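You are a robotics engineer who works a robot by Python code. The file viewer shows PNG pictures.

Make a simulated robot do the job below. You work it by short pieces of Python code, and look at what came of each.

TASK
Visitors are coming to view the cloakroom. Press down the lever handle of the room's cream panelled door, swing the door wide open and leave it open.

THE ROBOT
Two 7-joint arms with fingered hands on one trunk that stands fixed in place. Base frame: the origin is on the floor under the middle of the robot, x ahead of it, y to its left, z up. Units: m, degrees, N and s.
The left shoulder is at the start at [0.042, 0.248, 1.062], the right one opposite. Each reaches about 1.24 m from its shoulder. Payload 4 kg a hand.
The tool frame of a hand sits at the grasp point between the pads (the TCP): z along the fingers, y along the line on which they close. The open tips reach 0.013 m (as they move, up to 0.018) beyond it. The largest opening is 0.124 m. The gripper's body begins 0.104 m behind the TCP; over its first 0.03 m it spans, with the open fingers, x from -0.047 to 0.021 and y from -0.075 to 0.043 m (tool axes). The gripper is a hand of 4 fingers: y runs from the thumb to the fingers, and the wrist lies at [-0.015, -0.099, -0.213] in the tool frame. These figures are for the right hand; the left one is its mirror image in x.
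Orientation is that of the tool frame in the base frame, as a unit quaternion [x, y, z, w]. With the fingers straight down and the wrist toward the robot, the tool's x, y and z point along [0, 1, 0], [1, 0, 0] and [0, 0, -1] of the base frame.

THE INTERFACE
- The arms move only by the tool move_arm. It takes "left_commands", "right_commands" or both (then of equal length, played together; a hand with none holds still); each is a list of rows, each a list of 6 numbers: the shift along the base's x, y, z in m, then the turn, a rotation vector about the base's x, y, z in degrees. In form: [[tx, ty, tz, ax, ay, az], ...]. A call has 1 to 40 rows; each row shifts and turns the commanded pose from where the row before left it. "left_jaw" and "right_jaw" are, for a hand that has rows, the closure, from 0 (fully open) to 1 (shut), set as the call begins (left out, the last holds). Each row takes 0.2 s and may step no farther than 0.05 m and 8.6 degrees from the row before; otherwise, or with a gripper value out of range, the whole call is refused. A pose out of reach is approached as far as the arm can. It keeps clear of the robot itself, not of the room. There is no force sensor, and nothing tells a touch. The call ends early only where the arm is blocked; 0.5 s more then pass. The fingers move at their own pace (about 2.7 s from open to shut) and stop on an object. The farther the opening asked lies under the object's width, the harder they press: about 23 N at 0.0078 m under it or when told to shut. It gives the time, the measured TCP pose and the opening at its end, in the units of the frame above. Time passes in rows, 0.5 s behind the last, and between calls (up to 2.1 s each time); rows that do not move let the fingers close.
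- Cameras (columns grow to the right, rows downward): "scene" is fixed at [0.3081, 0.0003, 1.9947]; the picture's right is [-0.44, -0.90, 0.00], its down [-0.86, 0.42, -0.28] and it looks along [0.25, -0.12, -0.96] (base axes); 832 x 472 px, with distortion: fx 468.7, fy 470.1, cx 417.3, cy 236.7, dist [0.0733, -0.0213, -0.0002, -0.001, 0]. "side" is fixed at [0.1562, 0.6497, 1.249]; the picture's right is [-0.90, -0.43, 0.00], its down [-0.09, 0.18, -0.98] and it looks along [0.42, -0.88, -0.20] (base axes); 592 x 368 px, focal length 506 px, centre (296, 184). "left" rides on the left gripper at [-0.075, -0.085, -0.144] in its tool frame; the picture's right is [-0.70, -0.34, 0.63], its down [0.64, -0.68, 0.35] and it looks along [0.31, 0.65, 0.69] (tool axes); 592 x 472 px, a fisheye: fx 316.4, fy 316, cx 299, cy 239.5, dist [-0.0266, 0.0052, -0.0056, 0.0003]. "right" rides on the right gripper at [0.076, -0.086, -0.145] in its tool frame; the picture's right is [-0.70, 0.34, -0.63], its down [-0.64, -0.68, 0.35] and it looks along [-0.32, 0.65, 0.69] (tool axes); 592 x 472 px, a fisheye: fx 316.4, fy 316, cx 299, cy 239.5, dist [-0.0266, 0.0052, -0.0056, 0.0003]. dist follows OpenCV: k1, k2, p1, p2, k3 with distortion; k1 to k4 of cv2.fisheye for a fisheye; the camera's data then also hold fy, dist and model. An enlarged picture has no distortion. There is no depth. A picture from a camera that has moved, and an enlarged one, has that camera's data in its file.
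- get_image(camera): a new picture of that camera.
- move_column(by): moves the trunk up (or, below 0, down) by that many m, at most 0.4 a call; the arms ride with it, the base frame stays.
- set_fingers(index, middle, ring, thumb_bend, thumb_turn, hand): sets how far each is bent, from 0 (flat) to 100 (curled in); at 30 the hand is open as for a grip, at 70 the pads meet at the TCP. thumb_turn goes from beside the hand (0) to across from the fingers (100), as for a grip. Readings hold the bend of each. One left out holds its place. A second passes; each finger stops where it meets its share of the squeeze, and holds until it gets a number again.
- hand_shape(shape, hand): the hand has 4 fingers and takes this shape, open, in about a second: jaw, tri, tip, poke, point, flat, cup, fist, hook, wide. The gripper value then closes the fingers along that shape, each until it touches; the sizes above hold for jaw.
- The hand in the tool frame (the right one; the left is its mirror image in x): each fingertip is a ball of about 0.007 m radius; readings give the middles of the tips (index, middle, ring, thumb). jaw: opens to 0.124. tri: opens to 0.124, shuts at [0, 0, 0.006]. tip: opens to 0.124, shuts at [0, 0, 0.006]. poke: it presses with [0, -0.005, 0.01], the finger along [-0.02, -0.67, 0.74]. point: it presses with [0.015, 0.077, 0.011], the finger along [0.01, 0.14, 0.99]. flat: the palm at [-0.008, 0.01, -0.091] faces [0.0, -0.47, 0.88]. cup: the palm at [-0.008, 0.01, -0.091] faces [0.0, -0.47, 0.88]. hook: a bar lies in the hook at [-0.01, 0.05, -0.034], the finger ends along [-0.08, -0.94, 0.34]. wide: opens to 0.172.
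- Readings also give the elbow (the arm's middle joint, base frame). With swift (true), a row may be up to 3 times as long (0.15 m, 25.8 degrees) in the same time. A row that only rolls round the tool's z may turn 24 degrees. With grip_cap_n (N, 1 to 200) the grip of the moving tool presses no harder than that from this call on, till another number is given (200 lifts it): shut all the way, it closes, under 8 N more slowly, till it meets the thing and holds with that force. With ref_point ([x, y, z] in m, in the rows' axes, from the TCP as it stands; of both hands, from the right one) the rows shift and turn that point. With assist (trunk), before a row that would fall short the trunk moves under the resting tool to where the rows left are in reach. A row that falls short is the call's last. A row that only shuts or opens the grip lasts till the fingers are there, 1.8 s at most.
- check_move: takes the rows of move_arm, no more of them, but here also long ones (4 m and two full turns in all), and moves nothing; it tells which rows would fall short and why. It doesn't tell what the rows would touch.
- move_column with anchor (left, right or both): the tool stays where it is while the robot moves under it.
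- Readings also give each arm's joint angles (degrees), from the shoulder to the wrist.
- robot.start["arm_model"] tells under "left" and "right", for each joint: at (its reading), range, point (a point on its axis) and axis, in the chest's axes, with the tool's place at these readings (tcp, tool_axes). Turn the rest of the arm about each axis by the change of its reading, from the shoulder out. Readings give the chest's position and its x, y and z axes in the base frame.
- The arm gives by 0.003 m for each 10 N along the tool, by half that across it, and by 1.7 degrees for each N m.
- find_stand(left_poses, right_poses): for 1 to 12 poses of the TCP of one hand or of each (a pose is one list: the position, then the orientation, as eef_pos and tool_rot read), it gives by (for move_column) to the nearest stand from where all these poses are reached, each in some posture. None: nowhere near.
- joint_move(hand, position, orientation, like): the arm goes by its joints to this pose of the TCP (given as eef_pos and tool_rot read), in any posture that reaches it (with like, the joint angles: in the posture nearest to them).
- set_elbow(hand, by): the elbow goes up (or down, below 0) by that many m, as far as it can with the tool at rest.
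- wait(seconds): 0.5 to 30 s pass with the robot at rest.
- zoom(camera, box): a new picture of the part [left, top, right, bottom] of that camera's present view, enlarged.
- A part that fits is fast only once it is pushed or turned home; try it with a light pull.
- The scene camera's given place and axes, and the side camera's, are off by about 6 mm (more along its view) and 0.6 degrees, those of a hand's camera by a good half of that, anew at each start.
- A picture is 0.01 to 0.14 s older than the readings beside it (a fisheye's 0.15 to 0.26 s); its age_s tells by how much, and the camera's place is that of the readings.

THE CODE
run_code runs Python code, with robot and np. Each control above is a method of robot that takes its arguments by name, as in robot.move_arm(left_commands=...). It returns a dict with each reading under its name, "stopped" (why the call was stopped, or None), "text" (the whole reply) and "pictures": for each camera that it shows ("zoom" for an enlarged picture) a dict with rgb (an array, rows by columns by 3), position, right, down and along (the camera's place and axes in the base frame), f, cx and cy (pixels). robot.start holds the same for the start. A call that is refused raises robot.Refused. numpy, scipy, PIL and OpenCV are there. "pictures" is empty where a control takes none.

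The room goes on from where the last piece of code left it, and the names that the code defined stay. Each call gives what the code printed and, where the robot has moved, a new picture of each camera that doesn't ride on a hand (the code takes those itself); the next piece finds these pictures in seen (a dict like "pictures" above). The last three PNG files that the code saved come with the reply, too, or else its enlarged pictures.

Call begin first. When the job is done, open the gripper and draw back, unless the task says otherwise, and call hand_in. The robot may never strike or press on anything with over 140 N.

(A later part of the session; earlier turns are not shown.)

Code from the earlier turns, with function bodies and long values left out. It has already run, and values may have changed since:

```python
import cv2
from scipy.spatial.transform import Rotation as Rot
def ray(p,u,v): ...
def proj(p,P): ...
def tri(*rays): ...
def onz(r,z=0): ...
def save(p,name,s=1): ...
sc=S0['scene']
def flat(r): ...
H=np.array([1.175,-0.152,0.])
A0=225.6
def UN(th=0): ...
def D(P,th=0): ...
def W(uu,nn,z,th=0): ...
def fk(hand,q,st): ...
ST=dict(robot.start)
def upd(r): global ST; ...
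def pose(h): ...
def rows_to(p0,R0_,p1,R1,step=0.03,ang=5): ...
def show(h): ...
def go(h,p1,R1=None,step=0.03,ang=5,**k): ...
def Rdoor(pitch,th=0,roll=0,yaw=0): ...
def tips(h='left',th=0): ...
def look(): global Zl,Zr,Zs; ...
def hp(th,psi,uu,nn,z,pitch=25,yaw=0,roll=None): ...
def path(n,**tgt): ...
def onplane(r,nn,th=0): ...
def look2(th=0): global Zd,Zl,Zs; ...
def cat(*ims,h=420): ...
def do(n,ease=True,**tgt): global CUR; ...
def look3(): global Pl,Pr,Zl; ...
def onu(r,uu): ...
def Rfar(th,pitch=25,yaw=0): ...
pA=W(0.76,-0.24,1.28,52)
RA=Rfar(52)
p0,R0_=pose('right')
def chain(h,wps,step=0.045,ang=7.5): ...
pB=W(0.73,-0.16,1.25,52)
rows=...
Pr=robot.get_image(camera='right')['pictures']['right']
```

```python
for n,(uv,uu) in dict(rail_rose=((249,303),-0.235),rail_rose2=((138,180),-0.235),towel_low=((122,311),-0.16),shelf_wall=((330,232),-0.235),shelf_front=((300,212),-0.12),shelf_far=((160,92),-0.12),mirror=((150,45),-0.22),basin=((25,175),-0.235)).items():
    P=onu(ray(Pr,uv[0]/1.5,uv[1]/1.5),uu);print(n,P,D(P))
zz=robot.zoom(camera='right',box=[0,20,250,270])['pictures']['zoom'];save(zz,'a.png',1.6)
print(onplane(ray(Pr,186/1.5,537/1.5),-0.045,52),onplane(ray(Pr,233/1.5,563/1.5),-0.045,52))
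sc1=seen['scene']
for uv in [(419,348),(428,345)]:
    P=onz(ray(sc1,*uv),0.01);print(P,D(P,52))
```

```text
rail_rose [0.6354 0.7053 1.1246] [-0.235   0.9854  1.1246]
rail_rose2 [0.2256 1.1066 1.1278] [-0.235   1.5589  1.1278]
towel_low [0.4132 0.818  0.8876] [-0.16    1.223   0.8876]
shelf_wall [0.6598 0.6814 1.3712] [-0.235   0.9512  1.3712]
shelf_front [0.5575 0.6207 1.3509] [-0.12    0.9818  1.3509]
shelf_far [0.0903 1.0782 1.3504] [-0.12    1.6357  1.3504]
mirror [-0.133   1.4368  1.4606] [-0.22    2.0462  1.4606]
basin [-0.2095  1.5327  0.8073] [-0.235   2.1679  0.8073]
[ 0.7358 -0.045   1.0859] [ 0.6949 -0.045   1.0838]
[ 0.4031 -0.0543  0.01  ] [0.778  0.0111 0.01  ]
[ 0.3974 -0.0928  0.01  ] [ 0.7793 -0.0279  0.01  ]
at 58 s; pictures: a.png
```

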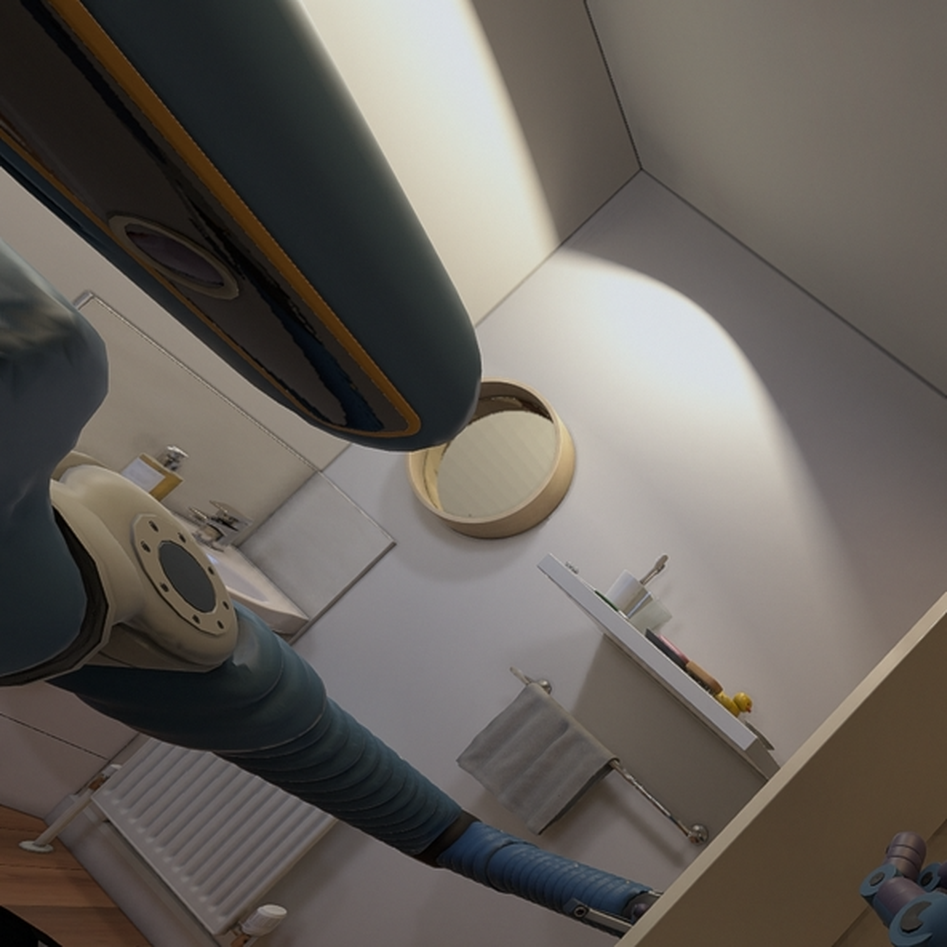

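```python
rows=chain('left',[([0.29,0.35,0.74],None)]);print(robot.check_move(left_commands=rows)['text'])
go('left',[0.41,0.2,0.87])
if D(ST['left_elbow'])[0]>0.02: go('left',[0.29,0.35,0.74])
pts,_,_=fk('left',ST['left_joint angles'],ST);print([round(float(np.linalg.norm((q-H)[:2])),2) for q in pts])
```

```text
every row is in reach
left fingertips at the last pose, as now bent (base frame): [[0.283, 0.351, 0.78], [0.299, 0.34, 0.78], [0.317, 0.346, 0.777], [0.235, 0.37, 0.821]]
left t 60.4 stopped None pos [0.4092 0.2017 0.8687] door [0.2831 0.7946 0.8687] 
  q [6.9, 69.3, -13.6, 130.6, -12.2, 54.5, 84.1] elbow [0.0728, 0.7313, 0.8689] [0.1401 1.4055 0.8689] bend [57.0, 52.0, 56.0, 100.0, 14.0] chest [0.0044, 0.0003, 1.0653]
left t 62.5 stopped None pos [0.2909 0.3502 0.741 ] door [0.2598 0.983  0.741 ] 
  q [-43.1, 65.4, 21.2, 122.7, -14.9, 78.7, 68.7] elbow [-0.0971, 0.7274, 0.9085] [0.2617 1.5242 0.9085] bend [57.0, 52.0, 56.0, 100.0, 14.0] chest [0.003, 0.001, 1.0659]
[1.18, 1.21, 1.31, 1.55, 1.42, 1.12, 1.09]
at 62 s; pictures: scene, side
```

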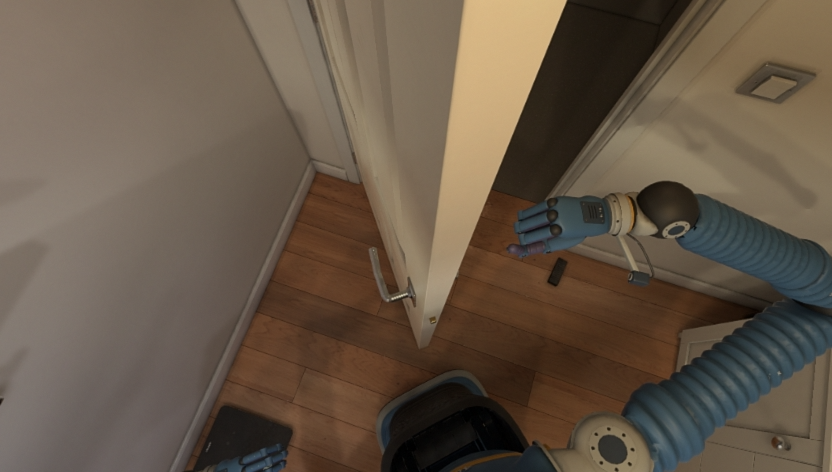

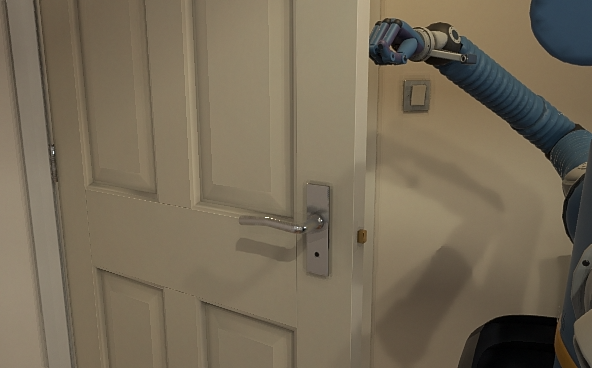

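```python
upd(robot.hand_shape(shape='hook',hand='right'));upd(robot.wait(seconds=1.5));print(ST['right_fingertips'])
def rp(th,uu,nn,z,pitch,yaw): return W(uu,nn,z,th),Rfar(th,pitch,yaw)
RC=dict(th=52,uu=0.73,nn=-0.095,z=1.25,pitch=35,yaw=-8)
go('right',*rp(**RC),step=0.012,ang=2)
def rrows(n,**tgt):
    a=dict(RC);b=dict(RC);b.update(tgt);rows=[];pp,RR=rp(**a)
    w=np.minimum(np.minimum(np.arange(1,n+1),np.arange(n,0,-1)),5).astype(float);s=np.cumsum(w)/w.sum()
    for f in s:
        c={k:a[k]+(b[k]-a[k])*f for k in a};p_,R_=rp(**c)
        rows.append(list(map(float,np.r_[p_-pp,(R_*RR.inv()).as_rotvec(degrees=True)])));pp,RR=p_,R_
    return rows,b
def rdo(n,**tgt):
    global RC
    rows,b=rrows(n,**tgt);r=upd(robot.move_arm(right_commands=rows));RC=b
    pe,Re=rp(**b);p,R=pose('right');u,nv=UN(b['th']);e=p-pe
    print('RC',b,'\n  err u,n,z',np.array([e@u,e@nv,e[2]]),'rot err',(R*Re.inv()).as_rotvec(degrees=True));show('right');print('  tips',ST['right_fingertips'])
    if r['stopped']:print(r['text'])
print(robot.check_move(right_commands=rrows(40,th=92,nn=-0.063,yaw=5)[0])['text'])
Pr=robot.get_image(camera='right')['pictures']['right'];save(Pr,'a.png',1.3)
s1=robot.zoom(camera='scene',box=[400,160,620,360])['pictures']['zoom'];save(s1,'b.png')
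```

```text
[[0.0079, 0.0381, -0.017], [-0.0103, 0.0418, -0.0086], [-0.0287, 0.0361, -0.0144], [0.0576, 0.0693, -0.0469]]
right t 67.9 stopped None pos [ 0.4392 -0.1663  1.2489] door [0.525  0.5157 1.2489] 
  q [78.7, 75.9, -31.3, 135.7, 139.2, -30.0, -19.3] elbow [0.1875, -0.7505, 1.0428] [1.1185 0.2868 1.0428] bend [57.0, 52.0, 56.0, 100.0, 14.0] chest [0.0046, -0.0, 1.066]
every row is in reach
right fingertips at the last pose, as now bent (base frame): [[0.625, 0.345, 1.29], [0.644, 0.34, 1.289], [0.652, 0.321, 1.288], [0.584, 0.373, 1.333]]
at 68 s; pictures: scene, side, a.png, b.png
```

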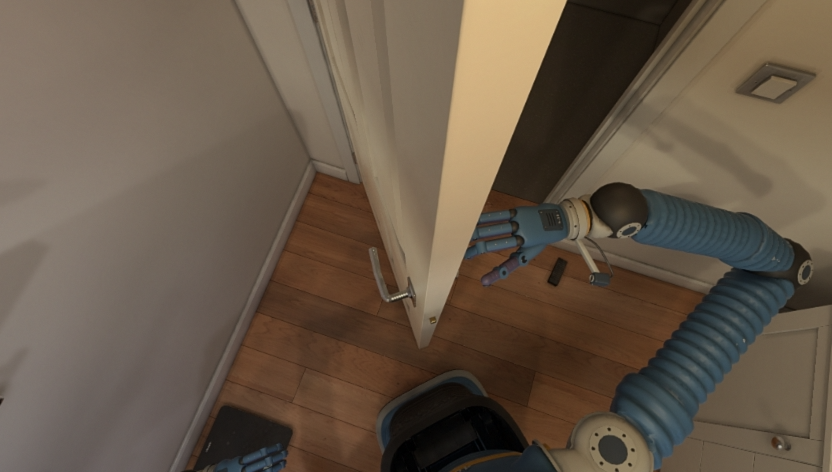

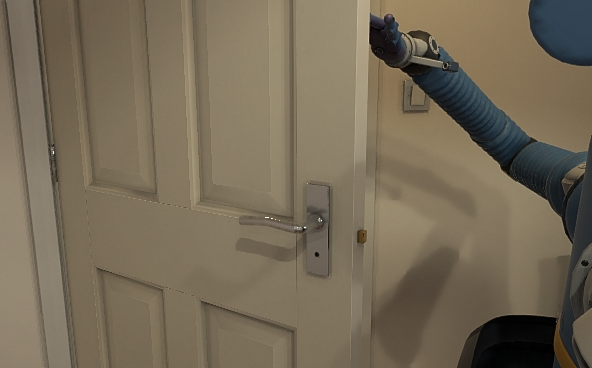

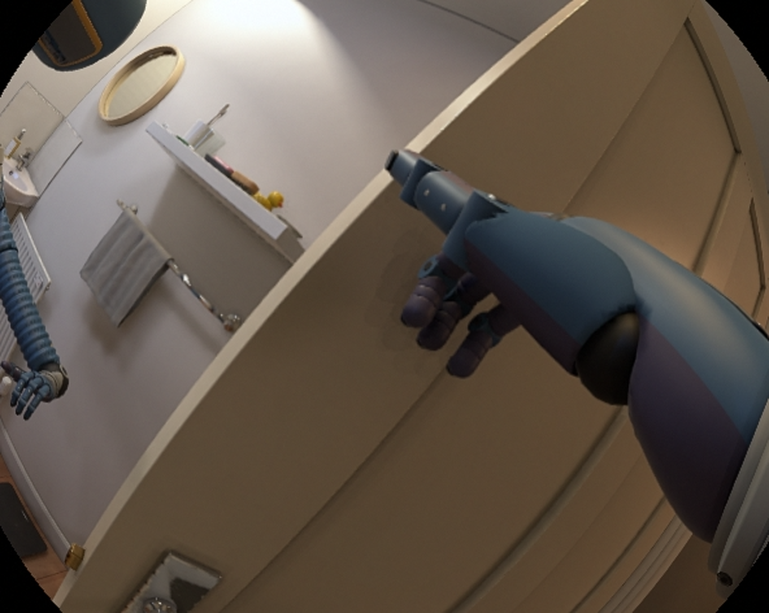

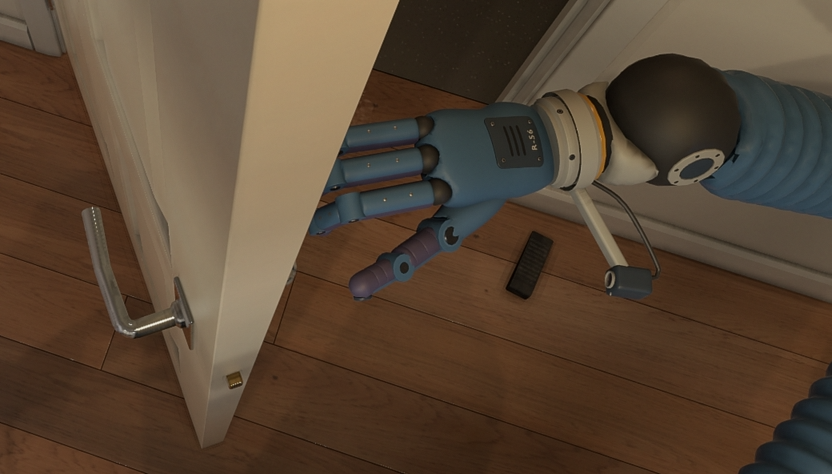

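```python
rdo(14,nn=-0.06)
rdo(26,th=68,yaw=-3)
Pr=robot.get_image(camera='right')['pictures']['right'];save(Pr,'a.png',1.3)
```

```text
RC {'th': 52, 'uu': 0.73, 'nn': -0.06, 'z': 1.25, 'pitch': 35, 'yaw': -8} 
  err u,n,z [-0.0007  0.0015  0.    ] rot err [-0.2603  0.064  -0.0916]
right t 71.1 stopped None pos [ 0.4437 -0.1288  1.25  ] door [0.4951 0.5387 1.25  ] 
  q [87.8, 72.2, -40.2, 136.6, 130.1, -27.2, -10.5] elbow [0.2279, -0.7348, 1.0525] [1.079  0.2689 1.0525] bend [57.0, 52.0, 56.0, 100.0, 14.0] chest [0.0052, 0.0013, 1.0633]
  tips [[0.0079, 0.0381, -0.017], [-0.0115, 0.0411, -0.0091], [-0.0287, 0.0361, -0.0144], [0.0576, 0.0693, -0.0469]]
RC {'th': 68, 'uu': 0.73, 'nn': -0.06, 'z': 1.25, 'pitch': 35, 'yaw': -3} 
  err u,n,z [ 0.0014 -0.0012 -0.0013] rot err [-0.3841  0.2982 -0.0228]
right t 77.2 stopped None pos [0.4755 0.0701 1.2487] door [0.3307 0.6552 1.2487] 
  q [103.4, 44.5, -58.0, 137.9, 53.4, -38.9, 59.5] elbow [0.4329, -0.5897, 1.1117] [0.8319 0.224  1.1117] bend [57.0, 52.0, 56.0, 100.0, 14.0] chest [0.0054, 0.0028, 1.0647]
  tips [[0.0079, 0.0381, -0.017], [-0.0102, 0.0416, -0.0087], [-0.0287, 0.0361, -0.0144], [0.0576, 0.0693, -0.0469]]
at 77 s; pictures: scene, side, a.png
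```

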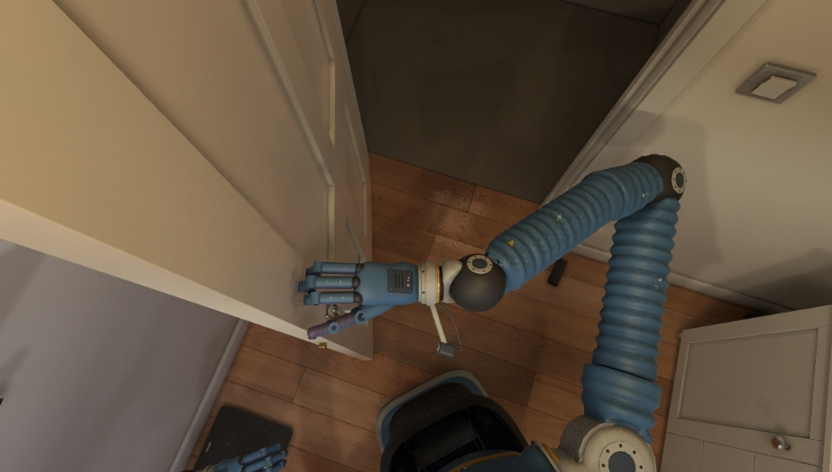

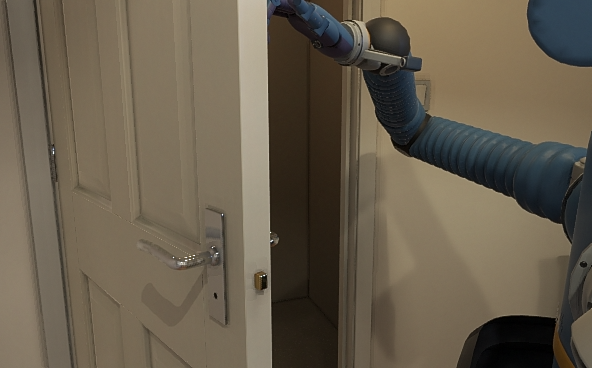

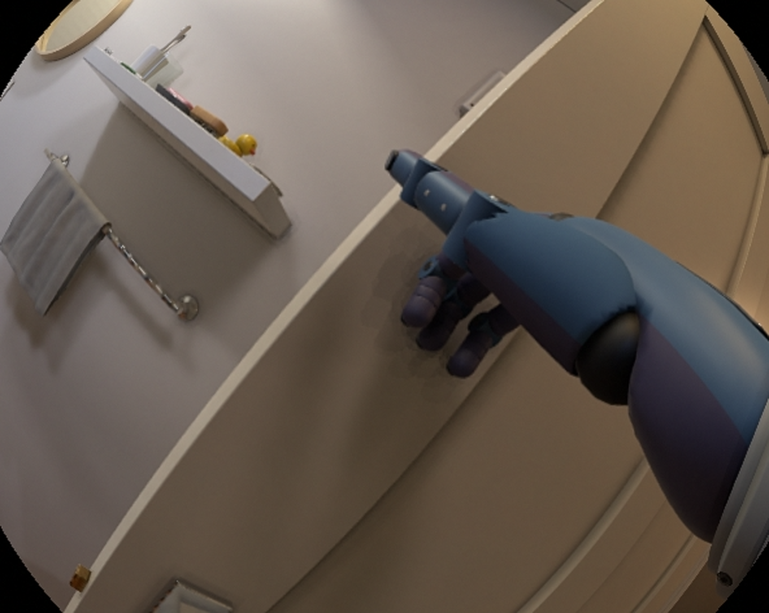

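```python
def ang_far(uv,p=None):
    P=onz(ray(p or seen['scene'],*uv),0.01);r=P-H
    a=(A0-np.degrees(np.arctan2(r[1],r[0])))%360;return P,np.hypot(*r[:2]),a+np.degrees(np.arcsin(0.036/0.78))
print(ang_far((372,359)))
P=onu(ray(Pr,485/1.3,92/1.3),-0.22);print('wall thing',D(P))
rdo(24,th=81,yaw=0)
rdo(20,th=89,yaw=2)
Pr=robot.get_image(camera='right')['pictures']['right'];save(Pr,'a.png',1.3)
```

```text
(array([0.4493, 0.1367, 0.01  ]), np.float64(0.7810357262077028), np.float64(69.93781556162502))
wall thing [-0.22    0.8304  1.8781]
RC {'th': 81, 'uu': 0.73, 'nn': -0.06, 'z': 1.25, 'pitch': 35, 'yaw': 0} 
  err u,n,z [ 0.0004  0.0006 -0.0001] rot err [-0.1521  0.3252 -0.1548]
right t 82.3 stopped None pos [0.5452 0.2227 1.2499] door [0.1729 0.7121 1.2499] 
  q [104.7, 22.2, -63.6, 126.1, 33.1, -56.1, 68.1] elbow [0.5316, -0.4127, 1.1227] [0.6364 0.2773 1.1227] bend [57.0, 52.0, 56.0, 100.0, 14.0] chest [0.0068, 0.0045, 1.0626]
  tips [[0.0079, 0.0381, -0.017], [-0.0102, 0.0416, -0.0087], [-0.0287, 0.0361, -0.0144], [0.0576, 0.0693, -0.0469]]
RC {'th': 89, 'uu': 0.73, 'nn': -0.06, 'z': 1.25, 'pitch': 35, 'yaw': 2} 
  err u,n,z [ 0.0006 -0.0003 -0.0003] rot err [-0.0262 -0.049  -0.0727]
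right t 86.6 stopped None pos [0.6027 0.3062 1.2497] door [0.073  0.7295 1.2497] 
  q [104.8, 12.0, -67.2, 114.9, 25.1, -59.4, 69.2] elbow [0.5534, -0.3217, 1.1279] [0.5562 0.3254 1.1279] bend [57.0, 52.0, 56.0, 100.0, 14.0] chest [0.0061, 0.0049, 1.0659]
  tips [[0.0079, 0.0381, -0.017], [-0.0102, 0.0416, -0.0087], [-0.0287, 0.0361, -0.0144], [0.0576, 0.0693, -0.0469]]
at 87 s; pictures: scene, side, a.png
```

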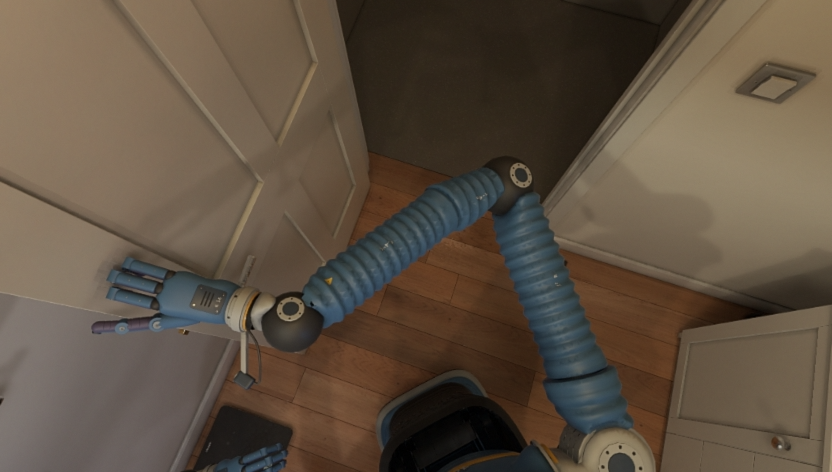

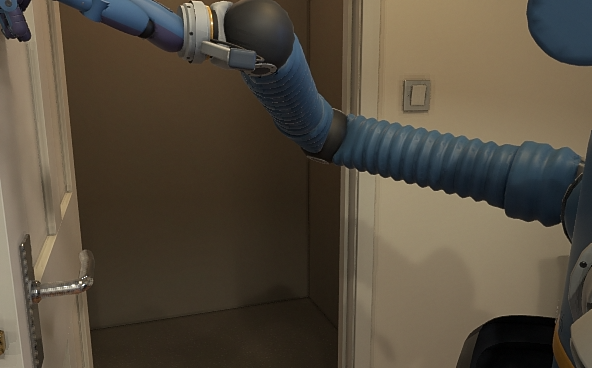

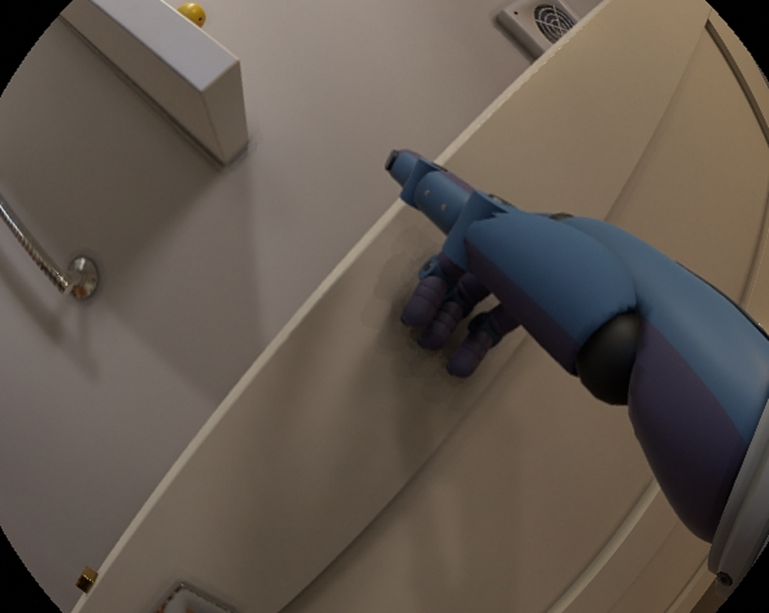

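```python
rdo(10,nn=-0.14)
rdo(22,th=62,yaw=-8,nn=-0.12)
upd(robot.hand_shape(shape='jaw',hand='right'))
upd(robot.hand_shape(shape='jaw',hand='left'))
e1=robot.zoom(camera='scene',box=[160,140,420,400])['pictures']['zoom']
upd(robot.wait(seconds=10))
e2=robot.zoom(camera='scene',box=[160,140,420,400])['pictures']['zoom']
save(cat(e1,e2,h=472),'a.png');save(e2,'b.png',1.5)
print(np.abs(cv2.GaussianBlur(e1['rgb'],(5,5),0).astype(float)-cv2.GaussianBlur(e2['rgb'],(5,5),0)).mean(),ST['left_grip_width'],ST['right_grip_width'])
```

```text
RC {'th': 89, 'uu': 0.73, 'nn': -0.14, 'z': 1.25, 'pitch': 35, 'yaw': 2} 
  err u,n,z [ 0.0017 -0.0002 -0.0006] rot err [ 0.0097  0.0461 -0.0233]
right t 89.1 stopped None pos [0.547  0.2489 1.2494] door [0.153  0.7292 1.2494] 
  q [106.4, 17.4, -65.3, 124.9, 28.0, -64.4, 71.7] elbow [0.543, -0.3717, 1.1349] [0.5992 0.2978 1.1349] bend [57.0, 52.0, 56.0, 100.0, 14.0] chest [0.0063, 0.0034, 1.0618]
  tips [[0.0079, 0.0381, -0.017], [-0.0102, 0.0416, -0.0087], [-0.0287, 0.0361, -0.0144], [0.0576, 0.0693, -0.0469]]
RC {'th': 62, 'uu': 0.73, 'nn': -0.12, 'z': 1.25, 'pitch': 35, 'yaw': -8} 
  err u,n,z [ 0.0016 -0.0002  0.0004] rot err [-0.2337  0.0409 -0.3527]
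right t 93.9 stopped None pos [ 0.4392 -0.0607  1.2504] door [0.4496 0.5896 1.2504] 
  q [104.3, 66.0, -53.8, 142.4, 79.8, -27.0, 41.6] elbow [0.278, -0.7115, 1.0949] [1.0273 0.2494 1.0949] bend [57.0, 52.0, 56.0, 100.0, 14.0] chest [0.0059, 0.0008, 1.0589]
  tips [[0.0079, 0.0381, -0.017], [-0.0102, 0.0416, -0.0087], [-0.0287, 0.0361, -0.0144], [0.0576, 0.0693, -0.0469]]
0.34992866223087743 0.122 0.1236
at 106 s; pictures: scene, side, a.png, b.png
```

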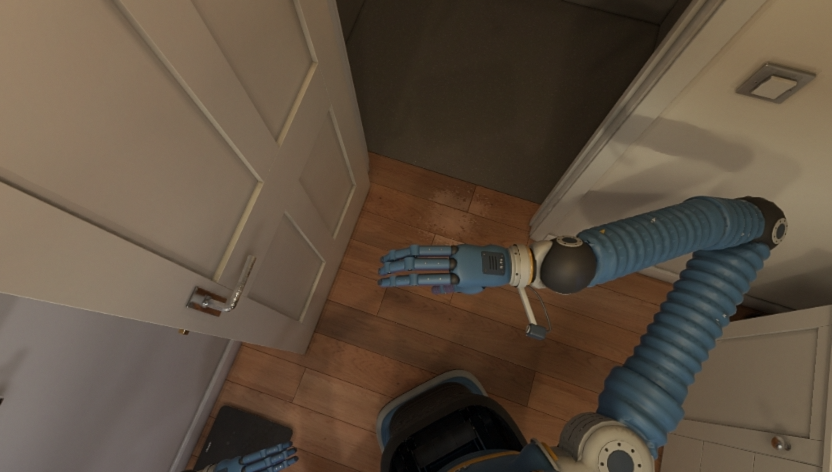

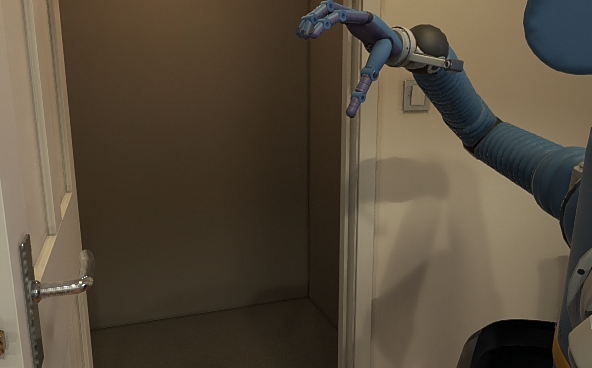

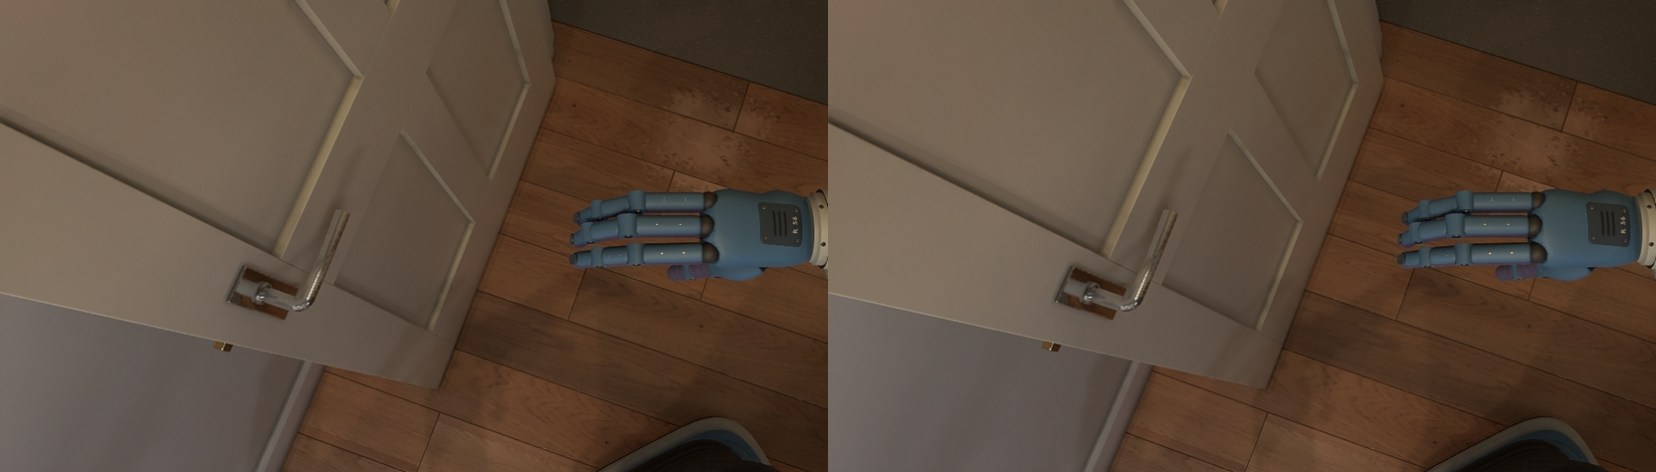

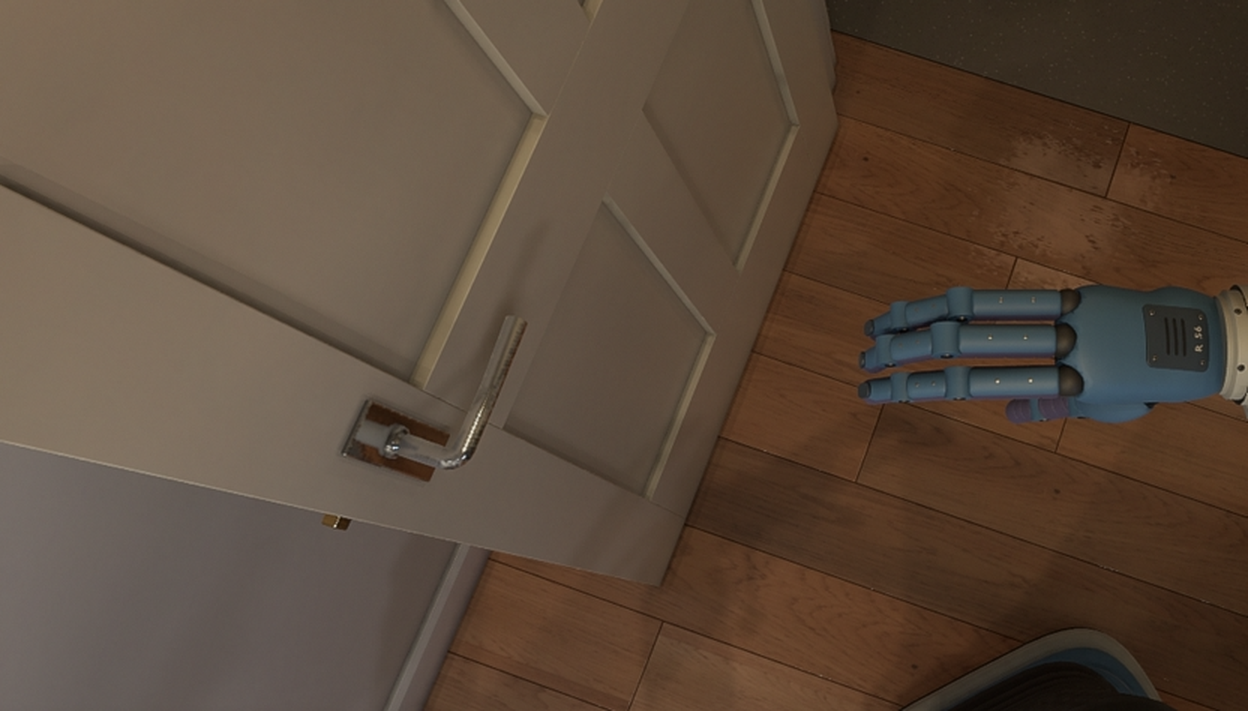

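```python
a_=onz(ray(e2,837/1.5,122/1.5),0.01);b_=onz(ray(e2,661/1.5,585/1.5),0.01);dd=b_-a_
print('door angle',A0-np.degrees(np.arctan2(dd[1],dd[0])),'width',np.linalg.norm(dd))
Rst=Rot.from_quat(robot.start['right_tool_rot'])
rows=chain('right',[(pB,Rfar(52,40,-15)),([0.45,-0.48,1.09],Rst)],0.03,5)
t=robot.check_move(right_commands=rows)['text'];print(len(rows),t)
if t.startswith('every row'):
    go('right',pB,Rfar(52,40,-15));go('right',[0.45,-0.48,1.09],Rst)
f=robot.get_image(camera='scene')['pictures']['scene'];g=robot.get_image(camera='side')['pictures']['side']
save(cat(sc['rgb'][235:305,520:600],f['rgb'][235:305,520:600],sc['rgb'][55:110,730:820],f['rgb'][55:110,730:820],h=280),'a.png')
e3=robot.zoom(camera='scene',box=[160,140,420,400])['pictures']['zoom']
print('door change',np.abs(cv2.GaussianBlur(e3['rgb'],(5,5),0).astype(float)-cv2.GaussianBlur(e2['rgb'],(5,5),0))[:,:430].mean())
```

```text
door angle 89.76494874984743 width 0.7825908858370544
23 every row is in reach
right fingertips at the last pose, as now bent (base frame): [[0.521, -0.471, 1.084], [0.521, -0.488, 1.084], [0.522, -0.505, 1.089], [0.383, -0.48, 1.088]]
right t 108.6 stopped None pos [ 0.4332 -0.2297  1.2493] door [0.5745 0.4756 1.2493] 
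  q [84.7, 87.9, -37.3, 134.7, 147.7, -33.1, -25.6] elbow [0.0888, -0.7687, 1.0817] [1.2006 0.3446 1.0817] bend [30.0, 30.0, 30.0, 30.0, 98.0] chest [0.0036, 0.0003, 1.0669]
right t 113.1 stopped None pos [ 0.4498 -0.4805  1.0896] door [0.7421 0.2883 1.0896] 
  q [68.4, 100.3, -27.4, 133.4, 94.4, -80.7, 38.5] elbow [-0.0082, -0.764, 1.1298] [1.2651 0.4172 1.1298] bend [30.0, 30.0, 30.0, 30.0, 98.0] chest [0.0019, 0.0001, 1.0694]
door change 0.5115445000490629
at 113 s; pictures: scene, side, a.png
```

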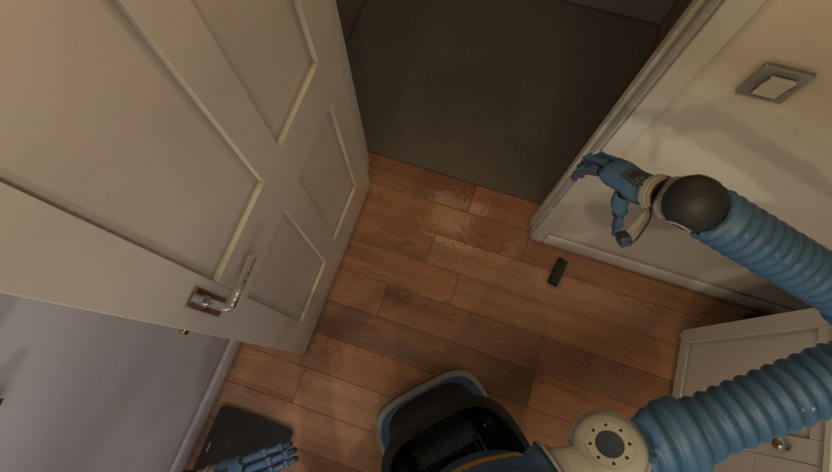

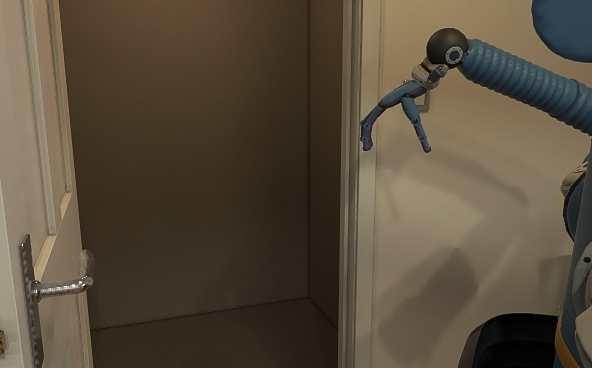

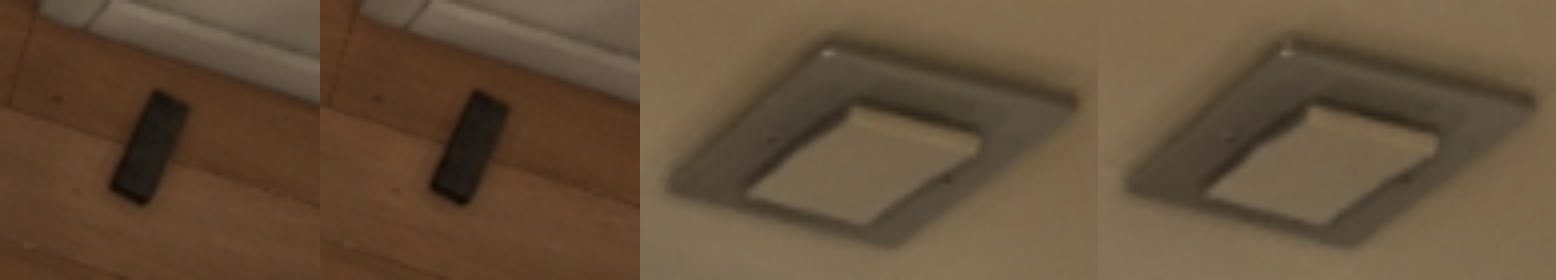

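Request:
hand_in()

```text
Handed in.
```

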